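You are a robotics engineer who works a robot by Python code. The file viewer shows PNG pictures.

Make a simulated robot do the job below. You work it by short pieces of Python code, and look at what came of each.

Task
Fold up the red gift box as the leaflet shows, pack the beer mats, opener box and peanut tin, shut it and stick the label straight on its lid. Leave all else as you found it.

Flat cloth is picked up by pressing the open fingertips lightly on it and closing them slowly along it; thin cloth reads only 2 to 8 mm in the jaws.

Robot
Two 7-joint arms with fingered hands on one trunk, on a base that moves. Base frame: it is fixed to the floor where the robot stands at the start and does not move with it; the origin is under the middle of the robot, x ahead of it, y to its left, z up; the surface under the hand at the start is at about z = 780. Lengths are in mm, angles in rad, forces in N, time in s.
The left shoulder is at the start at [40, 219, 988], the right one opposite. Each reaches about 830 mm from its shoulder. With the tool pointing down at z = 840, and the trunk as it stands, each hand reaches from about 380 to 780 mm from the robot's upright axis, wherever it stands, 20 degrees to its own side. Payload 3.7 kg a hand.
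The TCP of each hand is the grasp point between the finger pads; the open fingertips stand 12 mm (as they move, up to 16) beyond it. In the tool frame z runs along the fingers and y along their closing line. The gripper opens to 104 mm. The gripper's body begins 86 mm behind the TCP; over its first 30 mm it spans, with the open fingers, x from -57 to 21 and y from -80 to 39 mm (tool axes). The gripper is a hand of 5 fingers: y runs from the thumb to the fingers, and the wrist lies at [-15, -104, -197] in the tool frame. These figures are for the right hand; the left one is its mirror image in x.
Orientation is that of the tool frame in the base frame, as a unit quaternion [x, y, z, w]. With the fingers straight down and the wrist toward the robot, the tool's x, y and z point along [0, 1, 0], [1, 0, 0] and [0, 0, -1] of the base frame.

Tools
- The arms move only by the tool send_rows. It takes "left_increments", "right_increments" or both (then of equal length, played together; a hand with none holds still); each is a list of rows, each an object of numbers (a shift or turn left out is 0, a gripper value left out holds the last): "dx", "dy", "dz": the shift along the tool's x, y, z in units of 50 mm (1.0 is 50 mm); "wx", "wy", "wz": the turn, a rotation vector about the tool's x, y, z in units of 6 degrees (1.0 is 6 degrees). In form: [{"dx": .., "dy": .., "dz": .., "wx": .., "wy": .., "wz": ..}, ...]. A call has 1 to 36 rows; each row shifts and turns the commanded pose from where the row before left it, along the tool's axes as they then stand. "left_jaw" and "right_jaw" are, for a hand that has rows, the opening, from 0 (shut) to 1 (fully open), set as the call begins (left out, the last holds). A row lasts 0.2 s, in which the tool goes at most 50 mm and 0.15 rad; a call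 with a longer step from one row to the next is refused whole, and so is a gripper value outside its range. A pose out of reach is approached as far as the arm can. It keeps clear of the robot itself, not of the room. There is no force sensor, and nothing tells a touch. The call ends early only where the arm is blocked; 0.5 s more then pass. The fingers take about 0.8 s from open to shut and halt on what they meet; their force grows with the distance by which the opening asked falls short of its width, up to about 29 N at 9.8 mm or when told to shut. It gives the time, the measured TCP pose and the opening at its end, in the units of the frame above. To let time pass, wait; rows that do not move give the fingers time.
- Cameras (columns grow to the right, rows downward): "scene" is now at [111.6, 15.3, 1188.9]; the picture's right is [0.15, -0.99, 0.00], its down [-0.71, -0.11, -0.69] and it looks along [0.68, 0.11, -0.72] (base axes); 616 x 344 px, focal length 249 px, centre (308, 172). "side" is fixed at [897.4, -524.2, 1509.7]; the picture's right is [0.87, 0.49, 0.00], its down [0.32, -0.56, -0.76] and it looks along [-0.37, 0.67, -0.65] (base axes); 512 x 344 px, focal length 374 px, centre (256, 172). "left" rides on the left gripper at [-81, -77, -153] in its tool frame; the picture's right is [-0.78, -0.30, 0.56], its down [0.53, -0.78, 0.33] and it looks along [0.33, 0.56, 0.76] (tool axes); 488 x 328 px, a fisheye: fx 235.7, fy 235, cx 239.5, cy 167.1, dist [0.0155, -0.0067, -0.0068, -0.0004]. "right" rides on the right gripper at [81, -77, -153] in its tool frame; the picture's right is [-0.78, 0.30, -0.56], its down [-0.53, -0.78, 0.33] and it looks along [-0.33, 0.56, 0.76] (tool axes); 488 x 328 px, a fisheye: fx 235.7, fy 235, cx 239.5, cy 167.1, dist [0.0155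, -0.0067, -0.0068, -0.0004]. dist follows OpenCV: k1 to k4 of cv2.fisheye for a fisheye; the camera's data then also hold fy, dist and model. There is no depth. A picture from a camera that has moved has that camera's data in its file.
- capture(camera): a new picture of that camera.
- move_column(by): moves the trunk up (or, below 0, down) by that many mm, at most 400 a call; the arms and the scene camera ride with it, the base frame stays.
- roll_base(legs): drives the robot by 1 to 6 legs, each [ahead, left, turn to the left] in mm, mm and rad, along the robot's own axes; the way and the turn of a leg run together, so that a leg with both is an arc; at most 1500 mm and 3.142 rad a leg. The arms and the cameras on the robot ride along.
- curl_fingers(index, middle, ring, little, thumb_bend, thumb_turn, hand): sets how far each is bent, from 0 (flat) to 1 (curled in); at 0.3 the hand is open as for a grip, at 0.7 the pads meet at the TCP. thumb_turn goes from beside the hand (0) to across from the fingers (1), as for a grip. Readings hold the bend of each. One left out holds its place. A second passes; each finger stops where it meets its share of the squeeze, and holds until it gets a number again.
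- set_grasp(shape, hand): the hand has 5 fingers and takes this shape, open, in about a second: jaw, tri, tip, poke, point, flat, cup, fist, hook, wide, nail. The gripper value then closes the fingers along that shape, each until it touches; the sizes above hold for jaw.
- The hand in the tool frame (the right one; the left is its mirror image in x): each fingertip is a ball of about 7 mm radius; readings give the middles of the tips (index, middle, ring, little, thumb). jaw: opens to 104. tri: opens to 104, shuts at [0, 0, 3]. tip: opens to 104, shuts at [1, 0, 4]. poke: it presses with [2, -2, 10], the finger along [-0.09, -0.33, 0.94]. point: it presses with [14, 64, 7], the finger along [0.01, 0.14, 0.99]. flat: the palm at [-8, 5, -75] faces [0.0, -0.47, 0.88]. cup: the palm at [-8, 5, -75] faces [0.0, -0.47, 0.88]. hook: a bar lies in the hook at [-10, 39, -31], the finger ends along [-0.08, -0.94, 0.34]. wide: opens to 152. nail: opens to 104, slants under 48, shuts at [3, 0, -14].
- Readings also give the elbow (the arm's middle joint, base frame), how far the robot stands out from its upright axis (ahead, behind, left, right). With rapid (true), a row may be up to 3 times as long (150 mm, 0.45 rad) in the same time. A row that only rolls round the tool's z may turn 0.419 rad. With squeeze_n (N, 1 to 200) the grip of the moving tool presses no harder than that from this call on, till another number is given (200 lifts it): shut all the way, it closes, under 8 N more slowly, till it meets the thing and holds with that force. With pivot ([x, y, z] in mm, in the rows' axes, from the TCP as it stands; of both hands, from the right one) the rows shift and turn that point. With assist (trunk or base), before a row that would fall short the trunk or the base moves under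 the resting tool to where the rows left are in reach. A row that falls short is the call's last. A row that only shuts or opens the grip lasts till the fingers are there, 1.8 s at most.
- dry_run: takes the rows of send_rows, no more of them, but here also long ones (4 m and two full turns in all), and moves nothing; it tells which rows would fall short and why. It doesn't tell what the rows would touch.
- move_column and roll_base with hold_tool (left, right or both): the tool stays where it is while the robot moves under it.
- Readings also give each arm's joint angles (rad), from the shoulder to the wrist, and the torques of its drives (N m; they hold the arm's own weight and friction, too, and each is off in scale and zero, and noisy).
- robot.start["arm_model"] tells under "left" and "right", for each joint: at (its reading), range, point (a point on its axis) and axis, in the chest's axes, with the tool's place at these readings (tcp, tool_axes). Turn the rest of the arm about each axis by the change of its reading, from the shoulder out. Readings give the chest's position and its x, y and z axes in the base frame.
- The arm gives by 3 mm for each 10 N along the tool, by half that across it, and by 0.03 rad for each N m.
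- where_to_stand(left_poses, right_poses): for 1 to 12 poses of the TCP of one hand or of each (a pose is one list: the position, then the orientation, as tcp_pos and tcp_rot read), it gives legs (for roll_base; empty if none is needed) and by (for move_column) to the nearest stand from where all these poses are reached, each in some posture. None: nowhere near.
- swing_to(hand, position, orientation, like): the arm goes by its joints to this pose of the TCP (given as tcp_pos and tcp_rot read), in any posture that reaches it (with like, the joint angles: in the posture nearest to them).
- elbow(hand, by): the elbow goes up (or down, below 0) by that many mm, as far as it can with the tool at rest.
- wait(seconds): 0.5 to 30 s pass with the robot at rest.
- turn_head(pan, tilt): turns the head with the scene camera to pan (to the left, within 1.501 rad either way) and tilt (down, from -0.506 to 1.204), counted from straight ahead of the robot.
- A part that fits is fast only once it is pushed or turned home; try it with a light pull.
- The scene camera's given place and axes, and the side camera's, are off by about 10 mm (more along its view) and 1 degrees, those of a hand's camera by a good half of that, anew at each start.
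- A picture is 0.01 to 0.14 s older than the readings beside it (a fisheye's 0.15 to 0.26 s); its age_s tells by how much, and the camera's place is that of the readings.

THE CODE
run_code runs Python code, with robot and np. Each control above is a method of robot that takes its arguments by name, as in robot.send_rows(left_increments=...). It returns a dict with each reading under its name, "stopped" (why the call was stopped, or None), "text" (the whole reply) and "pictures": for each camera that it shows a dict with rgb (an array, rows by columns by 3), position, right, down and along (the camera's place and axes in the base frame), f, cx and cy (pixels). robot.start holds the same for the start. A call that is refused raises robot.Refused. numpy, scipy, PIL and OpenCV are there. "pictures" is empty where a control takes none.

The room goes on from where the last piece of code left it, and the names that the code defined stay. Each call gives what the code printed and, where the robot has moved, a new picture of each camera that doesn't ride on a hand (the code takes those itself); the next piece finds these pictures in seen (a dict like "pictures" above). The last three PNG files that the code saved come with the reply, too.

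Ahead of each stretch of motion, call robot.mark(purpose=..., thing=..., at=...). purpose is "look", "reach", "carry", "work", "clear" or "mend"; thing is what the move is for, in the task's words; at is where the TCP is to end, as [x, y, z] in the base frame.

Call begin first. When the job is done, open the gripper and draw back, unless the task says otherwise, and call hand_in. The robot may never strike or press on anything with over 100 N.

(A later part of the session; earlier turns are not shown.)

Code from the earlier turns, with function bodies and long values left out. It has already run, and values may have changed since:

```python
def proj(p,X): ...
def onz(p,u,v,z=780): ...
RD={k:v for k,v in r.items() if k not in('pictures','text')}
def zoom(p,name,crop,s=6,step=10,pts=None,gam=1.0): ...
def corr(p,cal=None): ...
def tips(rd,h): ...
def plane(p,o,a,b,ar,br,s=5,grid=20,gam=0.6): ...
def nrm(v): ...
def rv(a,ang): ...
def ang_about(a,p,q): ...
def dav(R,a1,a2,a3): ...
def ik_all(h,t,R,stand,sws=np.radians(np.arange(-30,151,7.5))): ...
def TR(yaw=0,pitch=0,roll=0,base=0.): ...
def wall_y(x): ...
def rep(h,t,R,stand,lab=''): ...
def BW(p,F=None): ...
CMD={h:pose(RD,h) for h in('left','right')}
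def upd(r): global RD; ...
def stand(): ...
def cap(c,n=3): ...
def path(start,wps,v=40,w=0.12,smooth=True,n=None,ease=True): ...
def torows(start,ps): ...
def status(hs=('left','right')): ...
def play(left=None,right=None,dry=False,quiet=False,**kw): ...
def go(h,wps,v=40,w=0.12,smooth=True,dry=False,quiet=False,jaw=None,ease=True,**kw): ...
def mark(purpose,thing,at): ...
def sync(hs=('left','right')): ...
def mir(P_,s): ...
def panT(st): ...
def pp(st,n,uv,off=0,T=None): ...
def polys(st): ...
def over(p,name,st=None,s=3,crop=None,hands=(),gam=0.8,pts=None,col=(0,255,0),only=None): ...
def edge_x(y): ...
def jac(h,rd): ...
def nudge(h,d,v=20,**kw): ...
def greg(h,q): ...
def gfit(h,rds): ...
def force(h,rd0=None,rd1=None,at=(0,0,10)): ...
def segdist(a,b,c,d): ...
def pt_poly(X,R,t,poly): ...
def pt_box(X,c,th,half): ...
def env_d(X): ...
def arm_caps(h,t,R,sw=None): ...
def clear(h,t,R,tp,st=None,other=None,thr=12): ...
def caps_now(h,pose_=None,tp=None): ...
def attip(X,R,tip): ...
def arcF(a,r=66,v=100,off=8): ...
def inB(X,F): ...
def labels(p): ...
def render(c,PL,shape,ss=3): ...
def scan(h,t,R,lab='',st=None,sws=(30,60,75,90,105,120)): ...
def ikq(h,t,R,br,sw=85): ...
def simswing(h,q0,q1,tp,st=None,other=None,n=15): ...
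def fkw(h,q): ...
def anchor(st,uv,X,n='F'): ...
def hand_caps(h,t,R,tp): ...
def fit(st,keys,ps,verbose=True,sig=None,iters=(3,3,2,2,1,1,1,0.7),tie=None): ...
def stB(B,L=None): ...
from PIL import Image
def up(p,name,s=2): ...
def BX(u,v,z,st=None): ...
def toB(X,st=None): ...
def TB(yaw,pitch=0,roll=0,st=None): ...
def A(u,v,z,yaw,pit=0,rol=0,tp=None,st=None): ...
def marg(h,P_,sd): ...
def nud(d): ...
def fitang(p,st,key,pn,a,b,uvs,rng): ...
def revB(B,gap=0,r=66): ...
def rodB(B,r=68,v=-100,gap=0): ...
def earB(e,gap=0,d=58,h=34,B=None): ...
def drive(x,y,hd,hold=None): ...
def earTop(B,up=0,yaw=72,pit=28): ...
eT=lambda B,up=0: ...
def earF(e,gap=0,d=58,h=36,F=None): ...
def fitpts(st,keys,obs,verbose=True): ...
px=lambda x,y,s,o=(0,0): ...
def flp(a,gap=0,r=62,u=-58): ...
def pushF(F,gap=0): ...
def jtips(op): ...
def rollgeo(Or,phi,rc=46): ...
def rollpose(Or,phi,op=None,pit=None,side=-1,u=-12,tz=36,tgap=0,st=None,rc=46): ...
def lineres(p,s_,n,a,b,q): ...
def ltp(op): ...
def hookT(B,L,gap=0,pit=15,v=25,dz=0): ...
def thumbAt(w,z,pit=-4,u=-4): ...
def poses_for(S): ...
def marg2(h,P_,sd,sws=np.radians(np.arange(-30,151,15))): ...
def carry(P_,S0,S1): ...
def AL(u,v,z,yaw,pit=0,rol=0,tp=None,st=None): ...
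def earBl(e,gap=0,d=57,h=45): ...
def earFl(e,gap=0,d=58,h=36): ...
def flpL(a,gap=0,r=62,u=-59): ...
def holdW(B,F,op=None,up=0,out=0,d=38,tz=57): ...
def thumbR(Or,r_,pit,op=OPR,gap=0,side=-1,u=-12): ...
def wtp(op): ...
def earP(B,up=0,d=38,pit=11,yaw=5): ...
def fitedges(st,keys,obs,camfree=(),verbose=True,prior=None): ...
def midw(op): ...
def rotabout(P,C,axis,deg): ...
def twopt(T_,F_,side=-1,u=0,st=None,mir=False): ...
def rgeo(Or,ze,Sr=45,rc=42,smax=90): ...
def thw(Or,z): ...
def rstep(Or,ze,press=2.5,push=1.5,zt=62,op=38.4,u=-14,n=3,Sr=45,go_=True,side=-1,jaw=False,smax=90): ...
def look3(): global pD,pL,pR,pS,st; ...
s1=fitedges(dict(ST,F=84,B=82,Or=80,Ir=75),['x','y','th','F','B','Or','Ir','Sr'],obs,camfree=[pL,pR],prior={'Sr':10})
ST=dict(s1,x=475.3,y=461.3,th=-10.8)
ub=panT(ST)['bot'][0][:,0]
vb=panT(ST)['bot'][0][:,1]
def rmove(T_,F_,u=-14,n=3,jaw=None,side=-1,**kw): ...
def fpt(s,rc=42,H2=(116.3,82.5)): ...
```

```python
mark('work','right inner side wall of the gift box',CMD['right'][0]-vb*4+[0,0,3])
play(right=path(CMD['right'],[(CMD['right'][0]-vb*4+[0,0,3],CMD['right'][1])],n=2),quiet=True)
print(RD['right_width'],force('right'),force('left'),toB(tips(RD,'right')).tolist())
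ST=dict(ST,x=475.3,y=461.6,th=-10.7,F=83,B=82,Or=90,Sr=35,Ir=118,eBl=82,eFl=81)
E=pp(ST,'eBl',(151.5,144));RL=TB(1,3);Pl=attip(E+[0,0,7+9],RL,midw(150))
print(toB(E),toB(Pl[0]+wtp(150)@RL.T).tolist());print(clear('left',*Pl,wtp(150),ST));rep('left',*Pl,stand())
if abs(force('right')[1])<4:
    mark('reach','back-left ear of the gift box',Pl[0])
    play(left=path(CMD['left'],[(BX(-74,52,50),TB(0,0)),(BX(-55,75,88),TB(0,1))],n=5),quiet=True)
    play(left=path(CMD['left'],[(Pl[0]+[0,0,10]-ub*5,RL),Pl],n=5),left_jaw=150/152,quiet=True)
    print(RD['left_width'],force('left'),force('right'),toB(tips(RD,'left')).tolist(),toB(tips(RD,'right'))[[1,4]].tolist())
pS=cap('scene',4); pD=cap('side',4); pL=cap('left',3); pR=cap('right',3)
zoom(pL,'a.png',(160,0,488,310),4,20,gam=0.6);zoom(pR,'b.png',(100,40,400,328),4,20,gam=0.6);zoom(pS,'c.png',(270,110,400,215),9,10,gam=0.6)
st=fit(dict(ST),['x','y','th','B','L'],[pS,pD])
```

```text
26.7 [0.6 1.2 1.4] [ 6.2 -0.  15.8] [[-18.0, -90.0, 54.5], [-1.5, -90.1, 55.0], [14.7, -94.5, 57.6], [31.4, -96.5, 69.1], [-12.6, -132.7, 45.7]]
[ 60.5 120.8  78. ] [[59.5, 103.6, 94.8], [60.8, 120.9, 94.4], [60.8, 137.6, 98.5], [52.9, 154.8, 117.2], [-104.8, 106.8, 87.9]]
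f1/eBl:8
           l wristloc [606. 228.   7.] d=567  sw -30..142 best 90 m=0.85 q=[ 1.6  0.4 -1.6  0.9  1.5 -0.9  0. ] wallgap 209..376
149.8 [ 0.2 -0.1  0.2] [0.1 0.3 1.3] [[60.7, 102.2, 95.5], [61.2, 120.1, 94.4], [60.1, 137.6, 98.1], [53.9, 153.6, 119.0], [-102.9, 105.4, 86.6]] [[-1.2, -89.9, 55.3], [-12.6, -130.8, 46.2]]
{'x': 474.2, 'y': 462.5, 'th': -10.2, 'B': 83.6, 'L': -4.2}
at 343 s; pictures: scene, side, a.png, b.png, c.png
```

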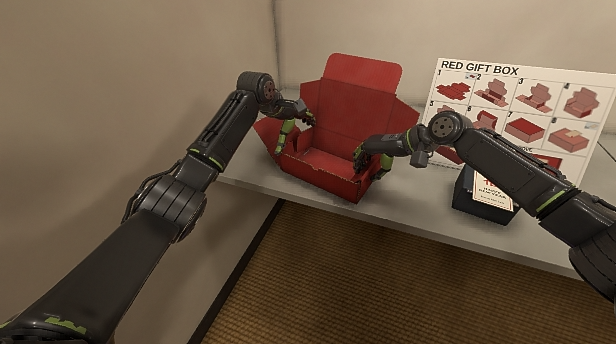

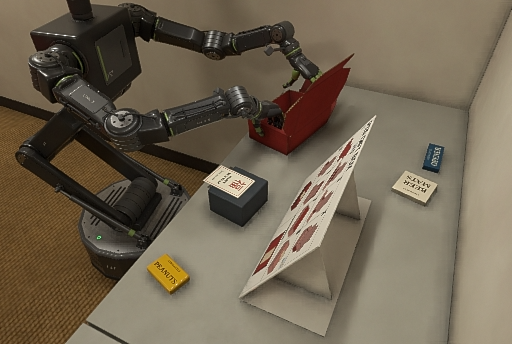

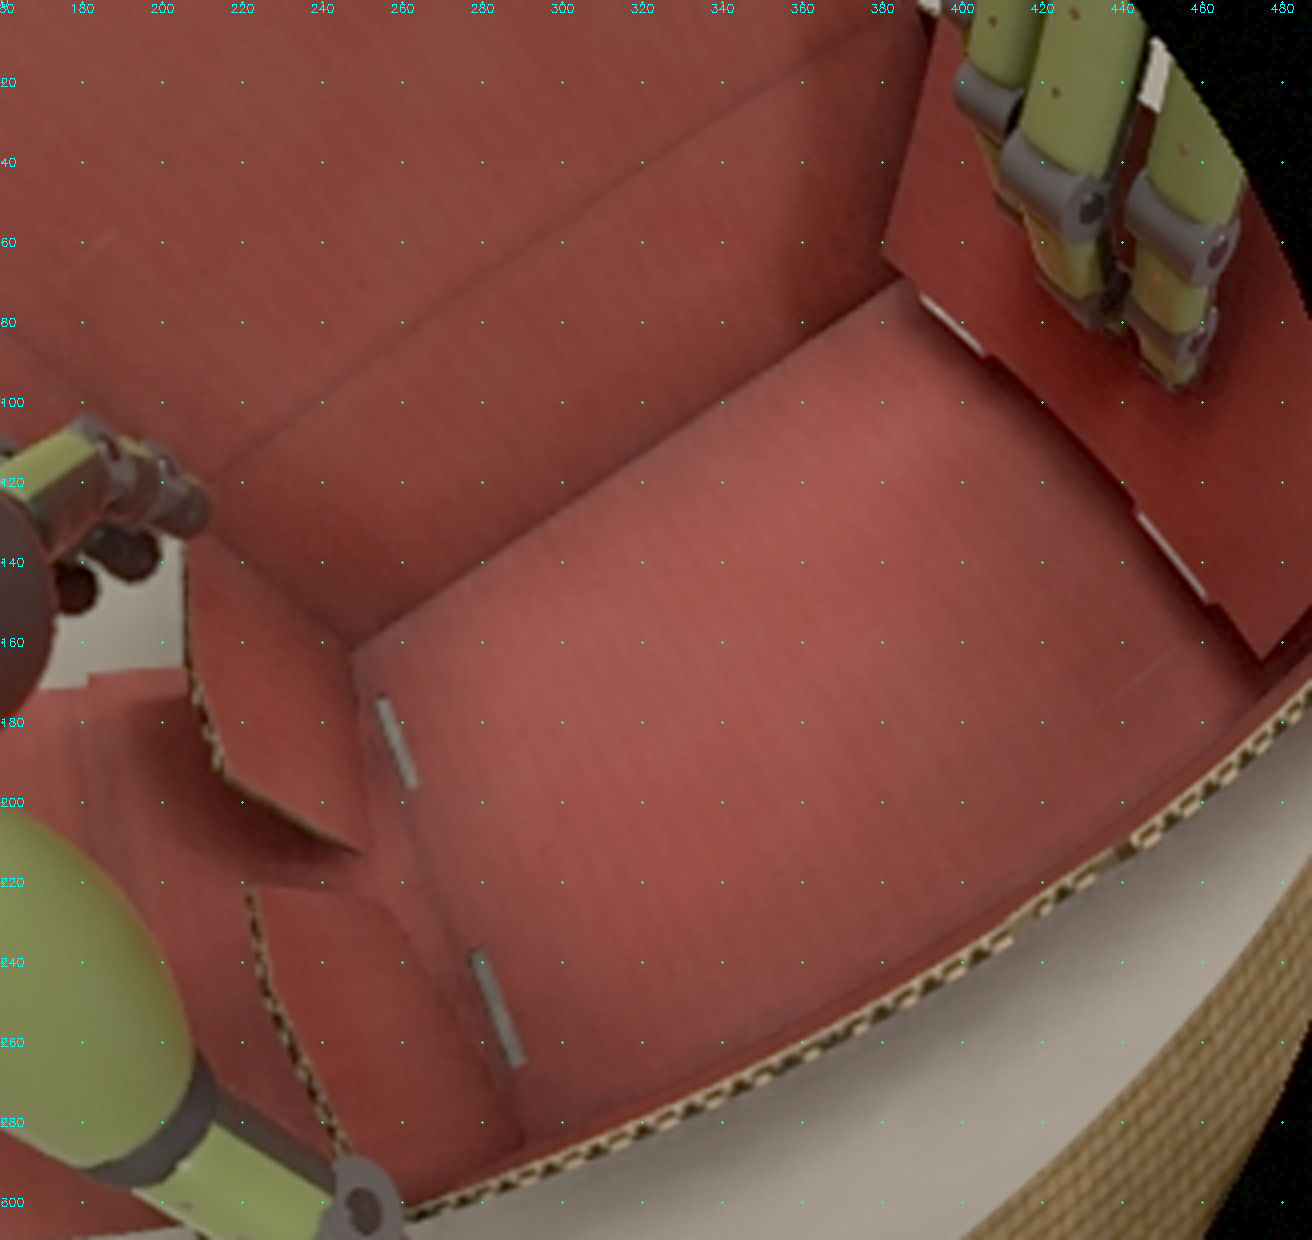

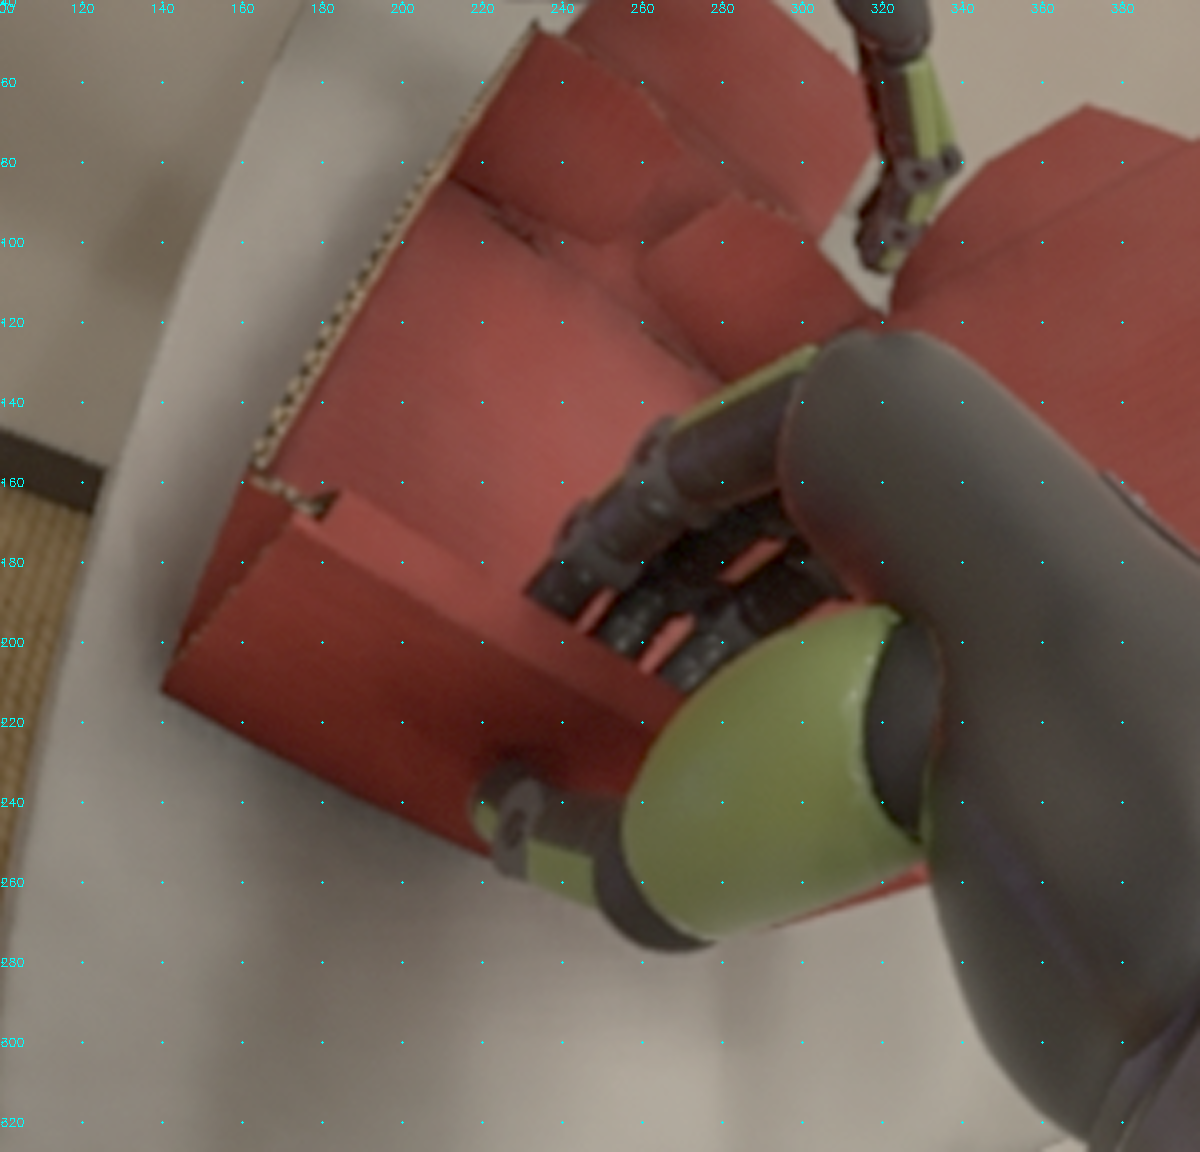

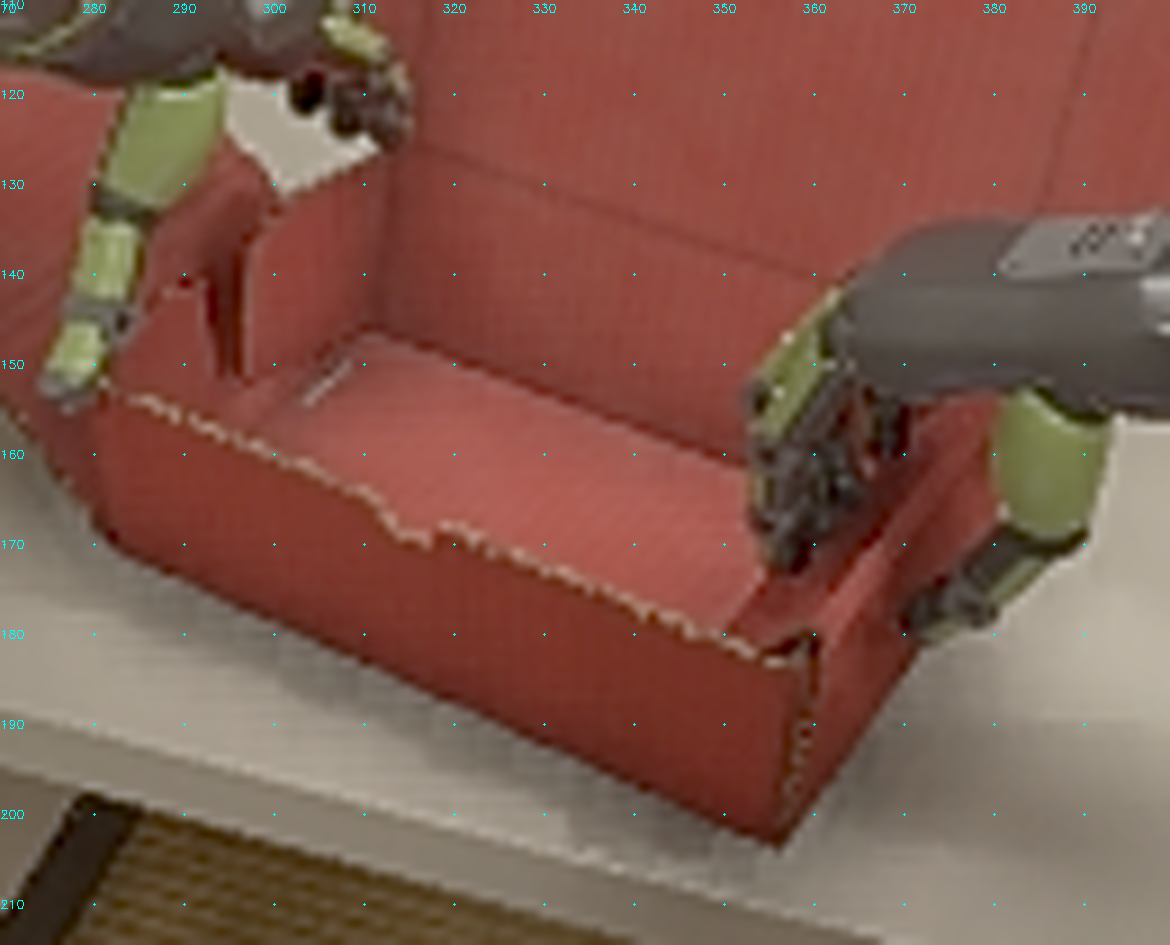

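```python
c=corr(pL);print(proj(c,tips(RD,'left'))[:3].round(1).tolist())
obs=[(pL,'F',(-153,-117),(-153,117),0,[(266,302),(320,282),(385,251),(446,207),(486,173)]),
(pL,'bot',(75.2,-117),(75.2,117),1.3,[(258,155.5),(320,113),(380,72)]),(pL,'bot',(75.2,115.7),None,1.3,(247.5,162.5)),
(pL,'bot',(56,114.5),None,1.3,(254.7,174)),(pL,'bot',(25,114.5),None,1.3,(262.5,196.5)),(pL,'bot',(-25,114.5),None,1.3,(278.7,237)),(pL,'bot',(-56,114.5),None,1.3,(289,266)),
(pL,'B',(153,-117),(153,117),1.3,[(222,112),(300,56),(360,17)]),
(pS,'F',(-153,-117),(-153,117),0,[(286,154),(308,163.5),(320,168),(340,176.7),(356,183.3)]),
(pS,'bot',(-78,-117),(-78,117),-1,[(285,171.5),(320,188),(353,203.3)]),(pS,'bot',(75.2,-117),(75.2,117),1.3,[(316,147.5),(348,160)]),(pS,'B',(153,-117),(153,117),1.3,[(320,126.5),(340,133.7),(358,140)]),
(pL,'eBl',(152.5,117),(151,166),0,[(206,137),(206,150),(206.5,164)]),(pL,'eBl',(139,190),None,0,(215.5,193.5)),(pL,'eFl',(-152.5,117),(-151,166),0,[(244,285),(235,268),(228,252)])]
s1=fitedges(ST,['x','y','th','F','B','eBl','eFl'],obs,camfree=[pL])
for q in((206,137),(206,145),(206,155),(206.5,164)):
    print(q,[toB(onz(c,*q,z+781.5),s1).tolist() for z in(77,79)])
print(toB(tips(RD,'left'),s1).tolist(),toB([pp(s1,'eBl',(151.5,v)) for v in(135,145,155)],s1).tolist())
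zoom(pL,'a.png',(165,110,235,200),12,10,gam=0.6,pts=proj(c,tips(RD,'left'))[:3])
```

```text
[[206.7, 126.6], [193.2, 138.3], [177.5, 148.0]]
{'x': 476.3, 'y': 457.8, 'th': -10.2, 'F': 82.8, 'B': 83.0, 'eBl': 82.9, 'eFl': 80.9} [-0.2  0.  -0.5  0.8 -0.1 -1.5] res [ 0.7 -0.1 -1.7  1.   0.3  0.   0.3  0.3  1.  -0.5 -0.6 -0.1  0.2 -0.4
 -0.4  0.3 -0.  -0.3  1.6  0.  -0.3  0.1 -0.3  0.1 -0.2 -0.2  0.4 -0.1
 -0.4  0.3 -0.1  1.   0.4  0.1 -0.9 -0.5 -0.6  0.5 -0.5 -0.3 -0.5  0.5
 -0.3  0.  -0.7  0.3 -0.  -0.5]
(206, 137) [[70.7, 120.2, 77.5], [68.4, 118.9, 79.5]]
(206, 145) [[61.3, 122.4, 77.5], [59.1, 121.1, 79.5]]
(206, 155) [[50.1, 125.0, 77.5], [48.1, 123.6, 79.5]]
(206.5, 164) [[40.3, 126.7, 77.5], [38.3, 125.3, 79.5]]
[[59.9, 105.3, 95.5], [60.5, 123.2, 94.4], [59.6, 140.7, 98.1], [53.5, 156.7, 119.0], [-103.7, 109.8, 86.6]] [[67.9, 119.2, 76.6], [58.1, 120.5, 77.8], [48.2, 121.7, 79.0]]
at 343 s; pictures: a.png
```

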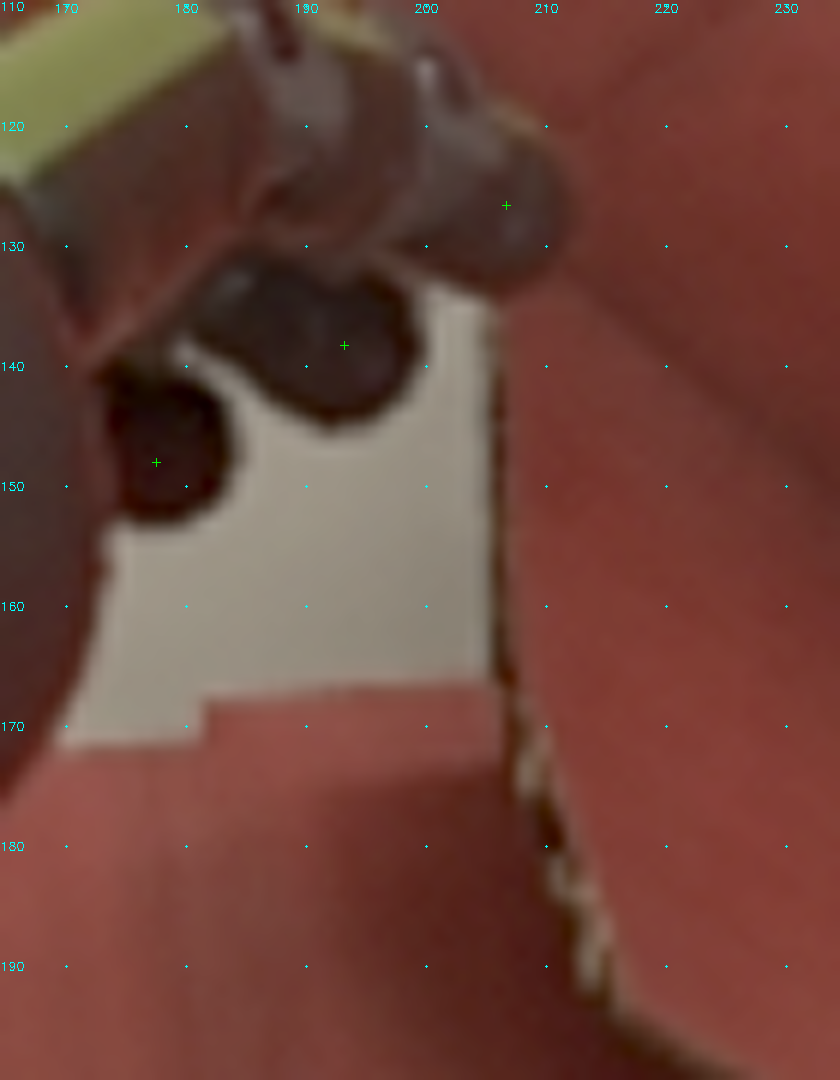

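```python
ST=dict(s1);ub=panT(ST)['bot'][0][:,0];vb=panT(ST)['bot'][0][:,1]
err=toB(tips(RD,'left'))[1]-toB(CMD['left'][0]+CMD['left'][1]@midw(150));print(err)
def lhold(u,v,z,op,pit,yaw=0.5): return attip(BX(u-err[0],v-err[1],z),TB(yaw,pit),midw(op))
mark('work','front and back walls of the gift box',lhold(49,119,73.5,116,10)[0])
play(left=path(CMD['left'],[lhold(60,121.5,77.5,150,3)],n=4),quiet=True)
def lrep(): print(RD['time'],RD['left_width'],'FL',force('left'),'FR',force('right'),RD['right_width'],toB(tips(RD,'left'))[[1,4]].tolist())
lrep()
for a in((56,120.5,77,138,5),(52,119.5,75.5,126,8),(49,119,74,116,10)):
    if not 3<force('left')[2]<18: break
    play(left=path(CMD['left'],[lhold(*a)],n=3),left_jaw=a[3]/152,squeeze_n=8,quiet=True);lrep()
pS=cap('scene',4); pD=cap('side',4); pL=cap('left',3); pR=cap('right',3)
zoom(pL,'a.png',(160,0,488,310),4,20,gam=0.6);zoom(pR,'b.png',(100,40,400,328),4,20,gam=0.6);zoom(pS,'c.png',(270,110,400,215),9,10,gam=0.6)
st=fit(dict(ST,B=88),['x','y','th','B','L'],[pS,pD])
```

```text
[ 0.7 -0.6  0.4]
344.1 150.4 FL [-0.9  0.3  4.6] FR [0.8 0.5 1. ] 26.1 [[60.6, 122.6, 82.7], [-104.6, 109.1, 72.0]]
345.2 145.8 FL [-1.3  0.3  4.5] FR [0.5 0.9 1. ] 26.1 [[57.8, 121.8, 84.0], [-99.3, 108.2, 70.6]]
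346.1 143.7 FL [-3.   0.3  6.9] FR [0.6 0.5 1.3] 26.0 [[57.7, 120.8, 87.7], [-95.8, 109.0, 67.8]]
347.1 143.7 FL [-4.1  0.5  8.7] FR [0.8 0.6 1.3] 26.0 [[58.6, 121.3, 89.9], [-93.5, 109.4, 66.8]]
{'x': 475.9, 'y': 462.3, 'th': -10.2, 'B': 85.1, 'L': -5.9}
at 349 s; pictures: scene, side, a.png, b.png, c.png
```

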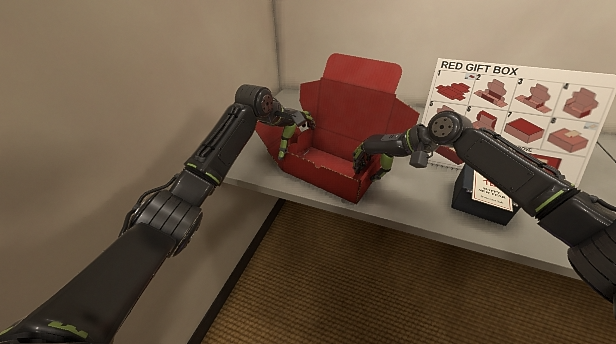

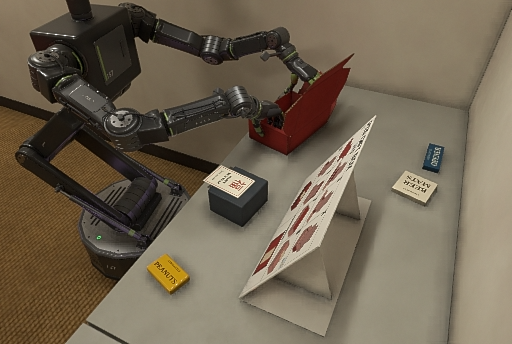

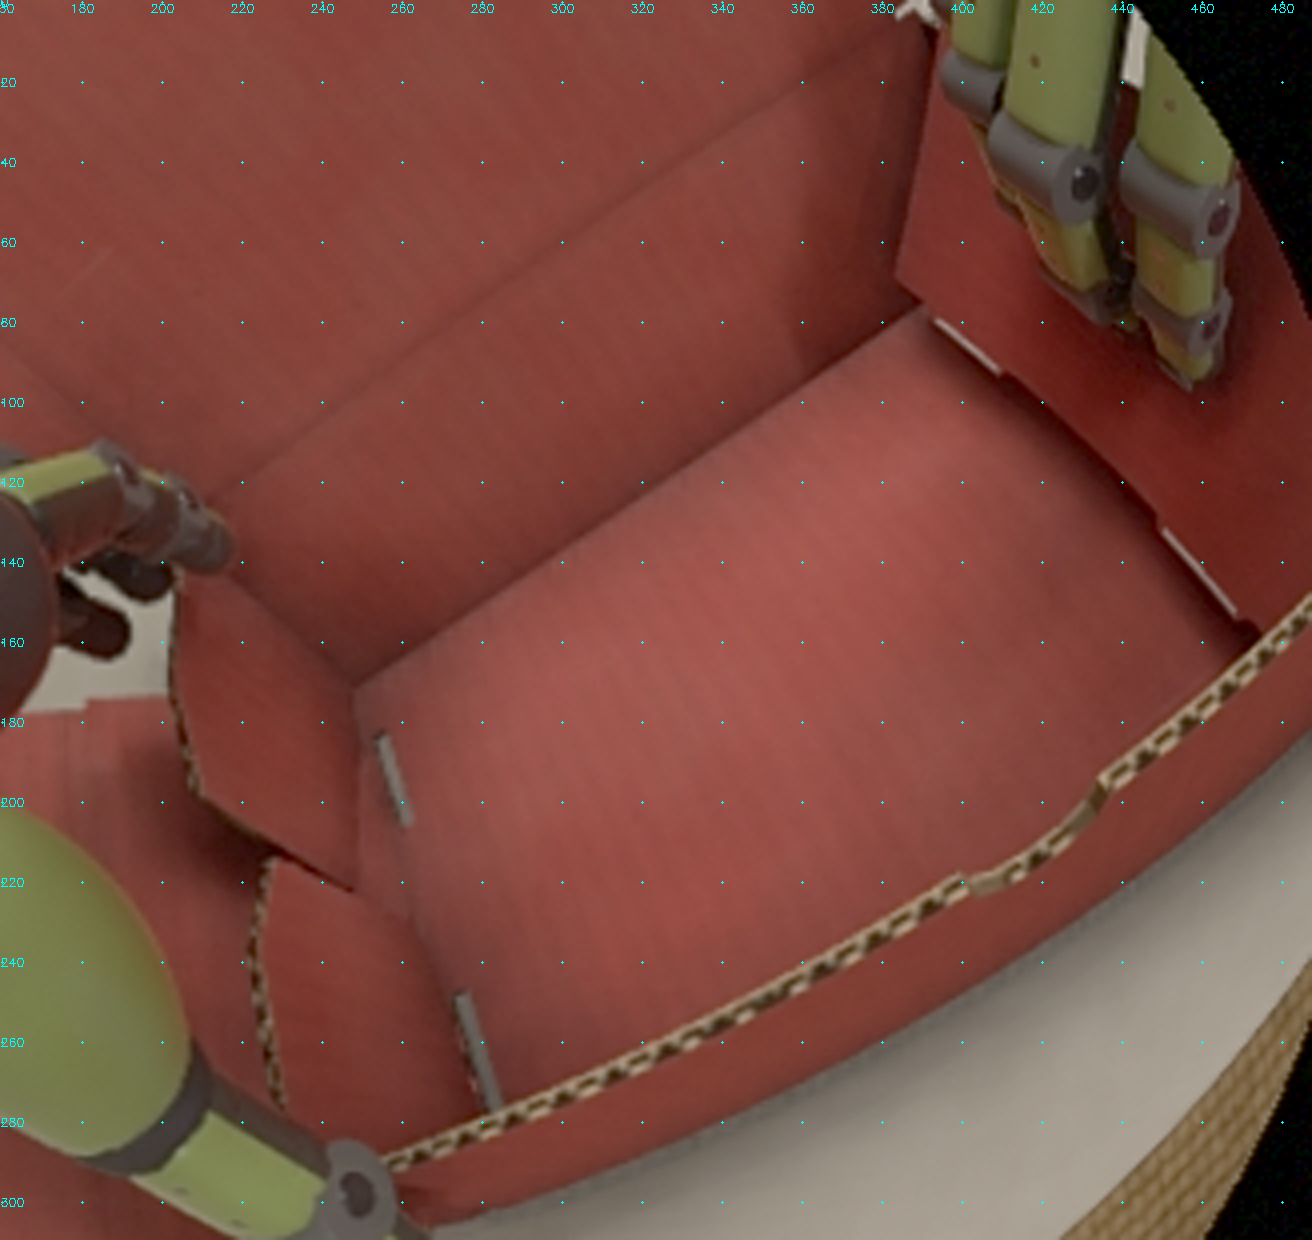

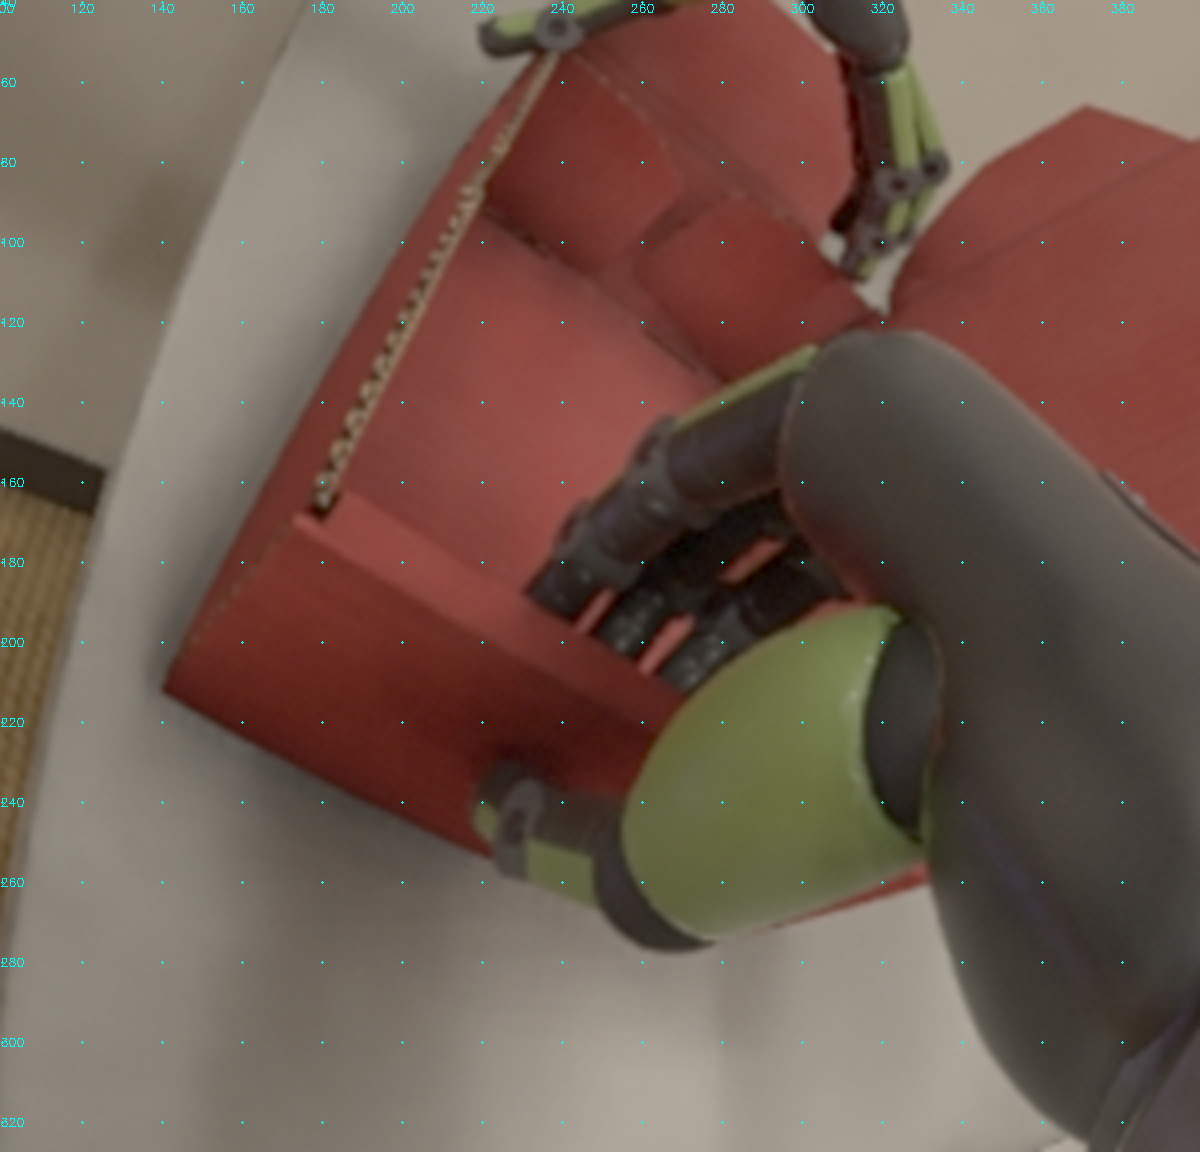

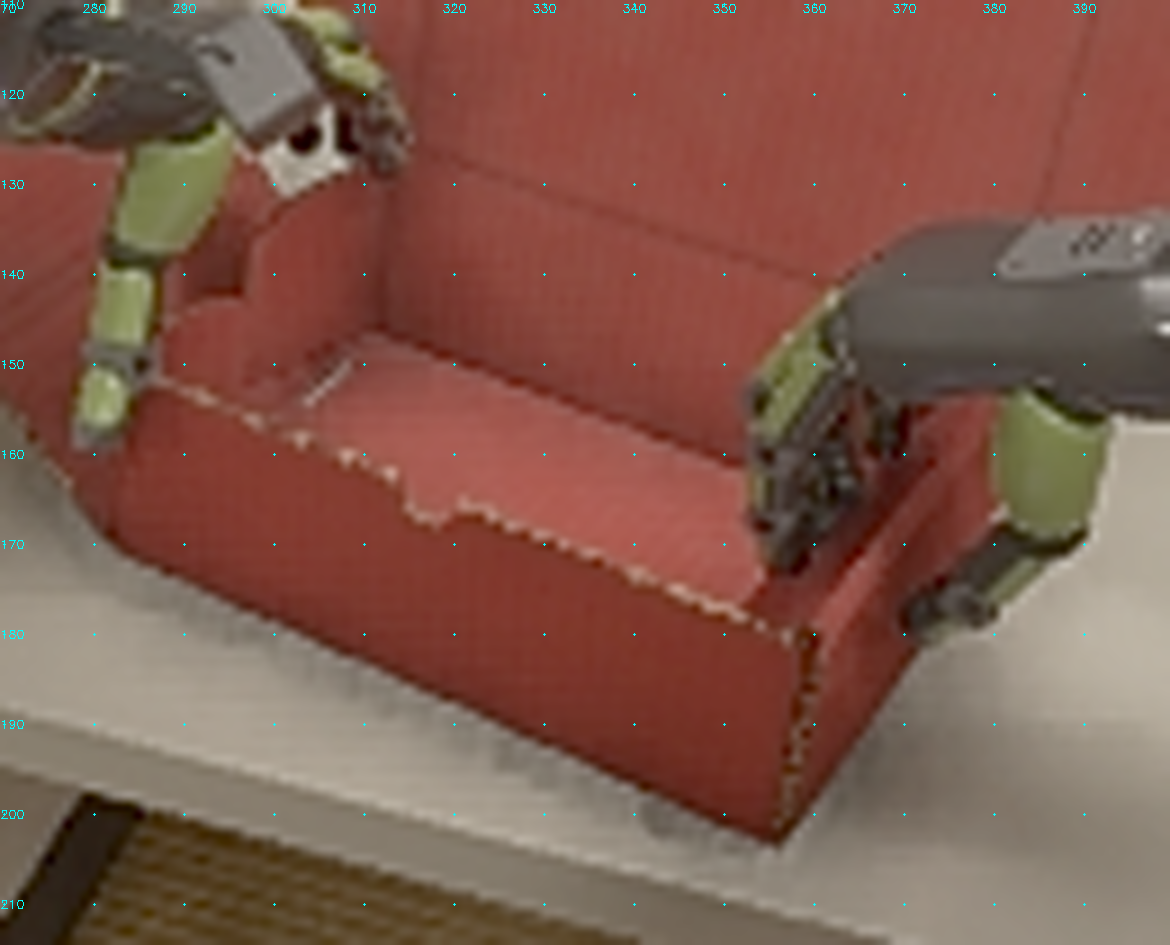

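```python
Pl=rotabout(CMD['left'],BX(-80,108,77),vb,5.5);Pl=(Pl[0]-ub*2+[0,0,1.5]+vb*1,Pl[1])
print(toB(Pl[0]+np.array(RD['left_fingertips'])@Pl[1].T)[[1,4]].tolist())
mark('work','back wall of the gift box',Pl[0])
play(left=path(CMD['left'],[Pl],n=4),quiet=True);lrep();print(np.round(RD['left_fingertips']).tolist())
pS=cap('scene',4); pD=cap('side',4); pL=cap('left',3); pR=cap('right',3)
zoom(pL,'a.png',(160,0,488,310),4,20,gam=0.6);zoom(pR,'b.png',(100,40,400,328),4,20,gam=0.6);zoom(pS,'c.png',(270,110,400,215),9,10,gam=0.6)
st=fit(dict(ST,B=88),['x','y','th','B','L'],[pS,pD])
```

```text
[[56.1, 120.4, 74.3], [-97.4, 109.0, 63.5]]
350.2 144.3 FL [-1.7  0.7  8.9] FR [0.8 0.8 1. ] 26.0 [[58.6, 122.3, 83.1], [-96.8, 110.3, 68.5]]
[[-6.0, 73.0, -8.0], [11.0, 79.0, -10.0], [27.0, 71.0, -8.0], [44.0, 69.0, -29.0], [0.0, -77.0, -9.0]]
{'x': 475.7, 'y': 462.9, 'th': -10.4, 'B': 85.4, 'L': -6.4}
at 350 s; pictures: scene, side, a.png, b.png, c.png
```

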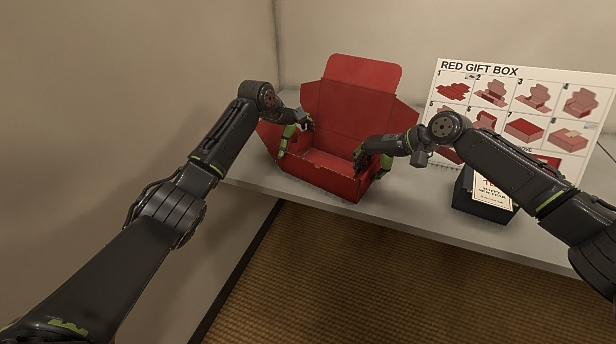

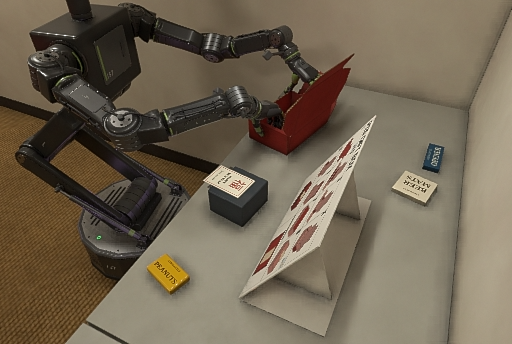

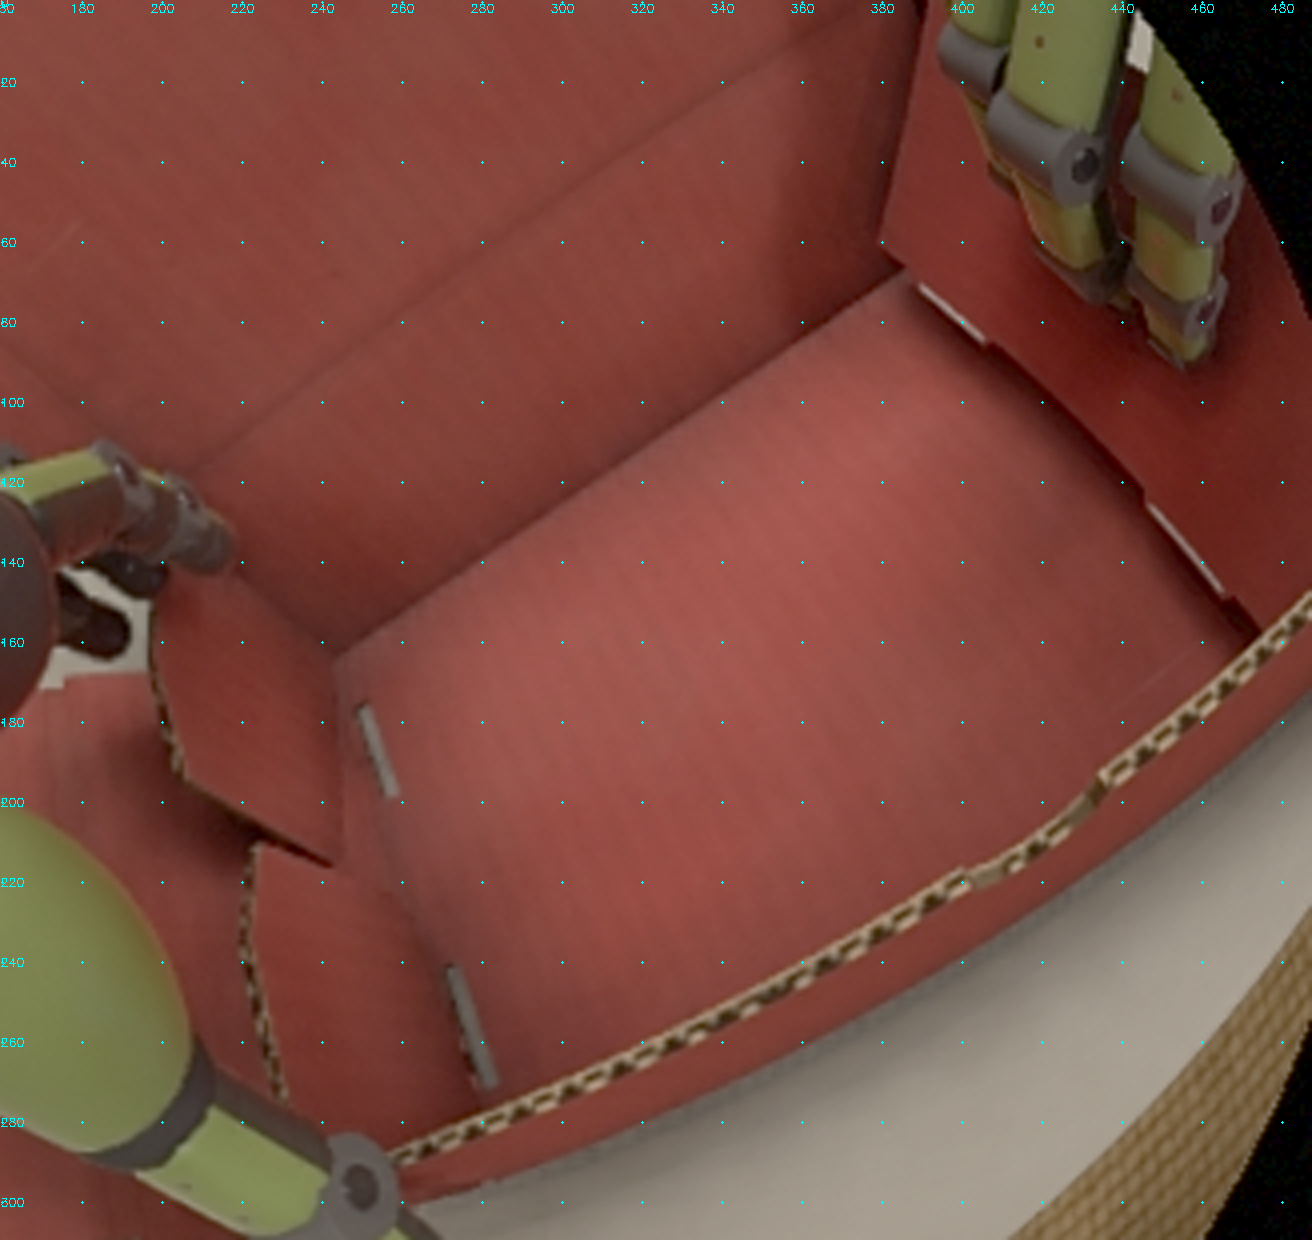

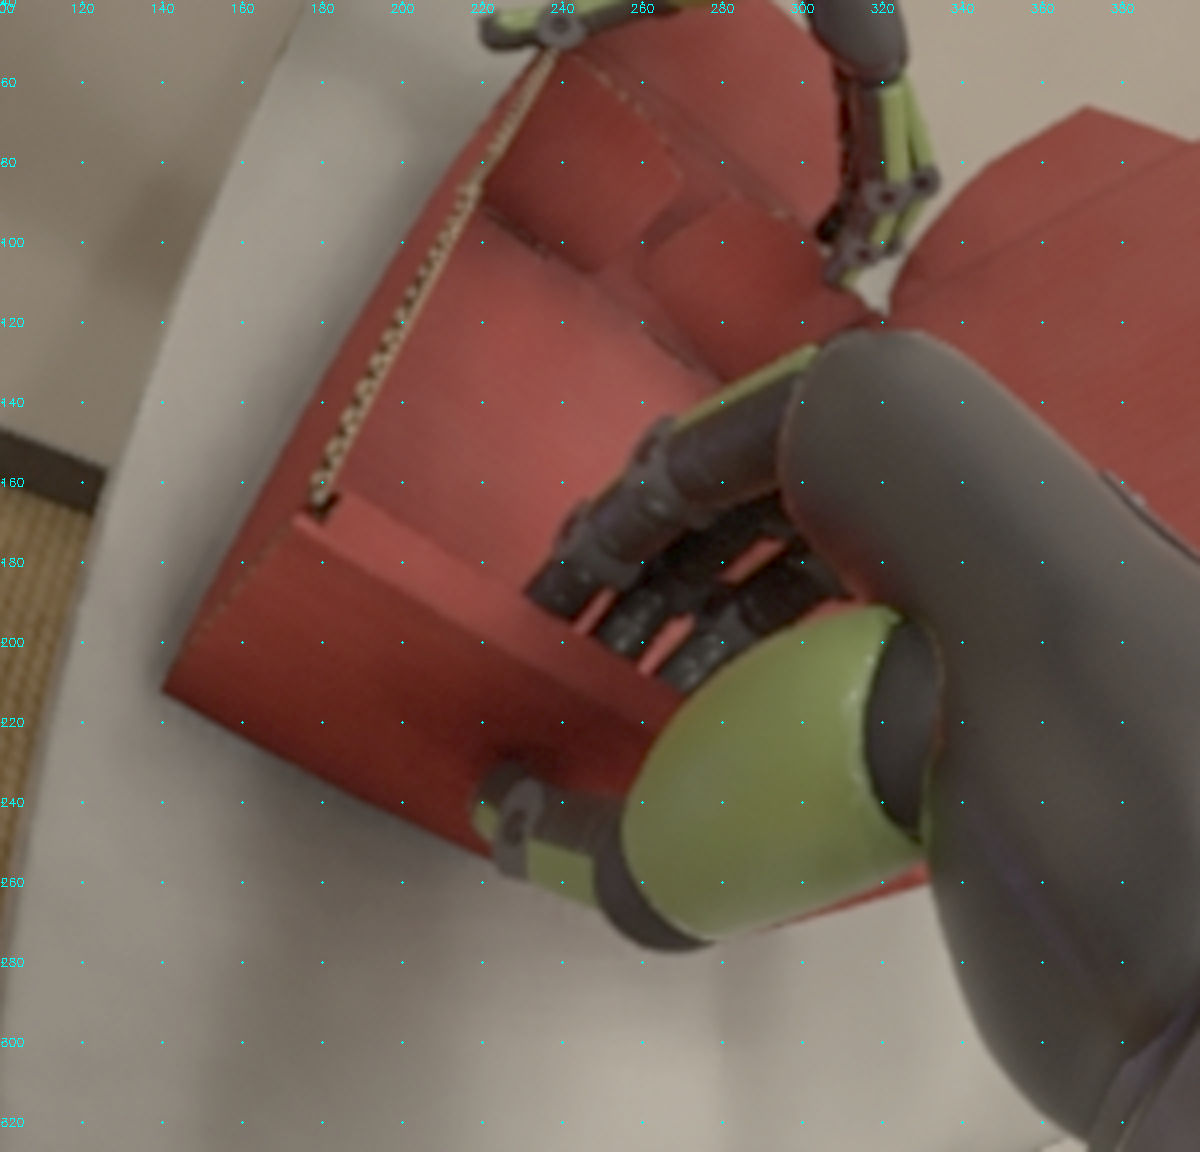

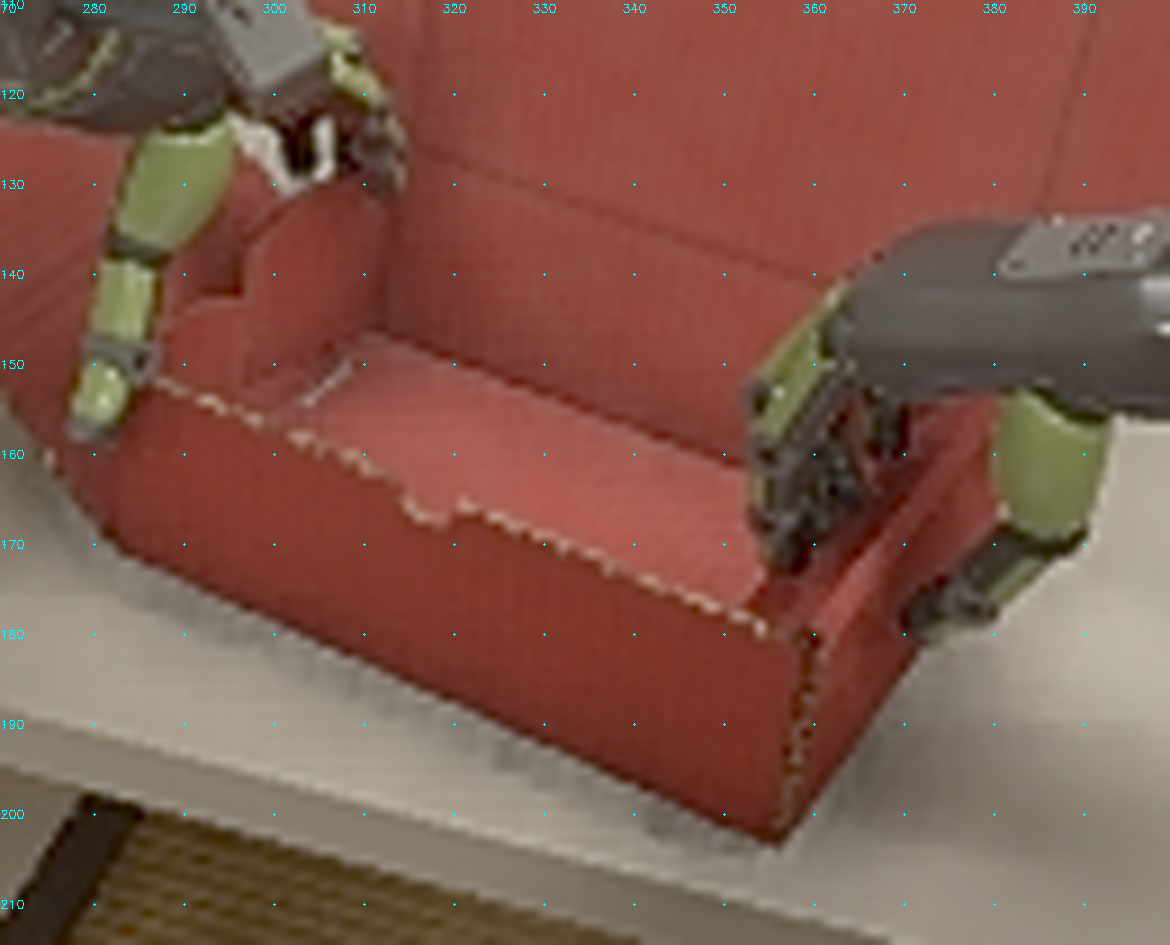

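```python
import inspect
print(ST)
status()
```

```text
{'x': np.float64(476.29008516428684), 'y': np.float64(457.7606027349388), 'th': np.float64(-10.225679612434998), 'z': 781.5, 'F': np.float64(82.78954686659931), 'roll': np.float64(-0.2720811511224917), 'pitch': np.float64(0.09645167097241086), 'Ol': 52, 'Or': 90, 'L': -2.8, 'B': np.float64(82.99097144112453), 'Dr': 0, 'eBr': 88, 'eFr': 88, 'Sr': 35, 'Ir': 118, 'T': np.float64(-23.107542676979453), 'eBl': np.float64(82.91520732142989), 'eFl': np.float64(80.86495867221062)}
left [477.2 570.2 847.1] err [1.1 1.8 7.2] [-0.1 -0.5 -0.1] w 144.3 elbow [82.8, 607.2, 941.5] q [1.175, 0.271, -0.567, 0.951, 0.766, -1.223, -0.122] tau [11.39, 0.52, 1.31, 2.55, -0.05, 0.07, -0.09]
right [441.7 354.7 836.7] err [ 1.2  0.6 -1.8] [-0.1  0.1 -0.3] w 26.0 elbow [229.7, -3.5, 980.6] q [1.326, 0.428, -1.223, 1.133, 1.719, -0.946, -0.611] tau [17.46, -0.03, 6.96, 1.66, 0.61, 0.44, 0.1]
t 350.2 wallgap 249 chest [-168.8, 241.2, 1043.3]
at 350 s; pictures: none, as the robot has not moved
```

```python
pS=cap('scene',4);pD=cap('side',4);pL=cap('left',3);pR=cap('right',3)
ST.update(F=91,B=85)
a=over(pS,None,None,s=3,crop=(100,40,460,290));b=over(pD,None,None,s=5,crop=(215,20,430,170))
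Image.fromarray(a).save('a.png');Image.fromarray(b).save('b.png')
c=np.concatenate([zoom(pL,None,(0,0,488,328),2,0,gam=0.8),zoom(pR,None,(0,0,488,328),2,0,gam=0.8)],0);Image.fromarray(c).save('c.png')
lrep();print(err)
print(toB(tips(RD,'left')));print(toB(tips(RD,'right')))
```

```text
350.2 144.3 FL [-1.7  0.7  8.9] FR [0.8 0.8 1. ] 26.0 [[58.6, 122.3, 83.1], [-96.8, 110.3, 68.5]]
[ 0.7 -0.6  0.4]
[[ 53.1 104.6  80.8]
 [ 58.6 122.3  83.1]
 [ 51.2 137.6  80. ]
 [ 46.7 154.5 101.4]
 [-96.8 110.3  68.5]]
[[ -21.7  -87.5   55. ]
 [  -4.5  -88.    55.5]
 [  11.4  -90.5   57.9]
 [  27.1  -95.8   69.8]
 [ -16.2 -128.7   46.4]]
at 350 s; pictures: a.png, b.png, c.png
```

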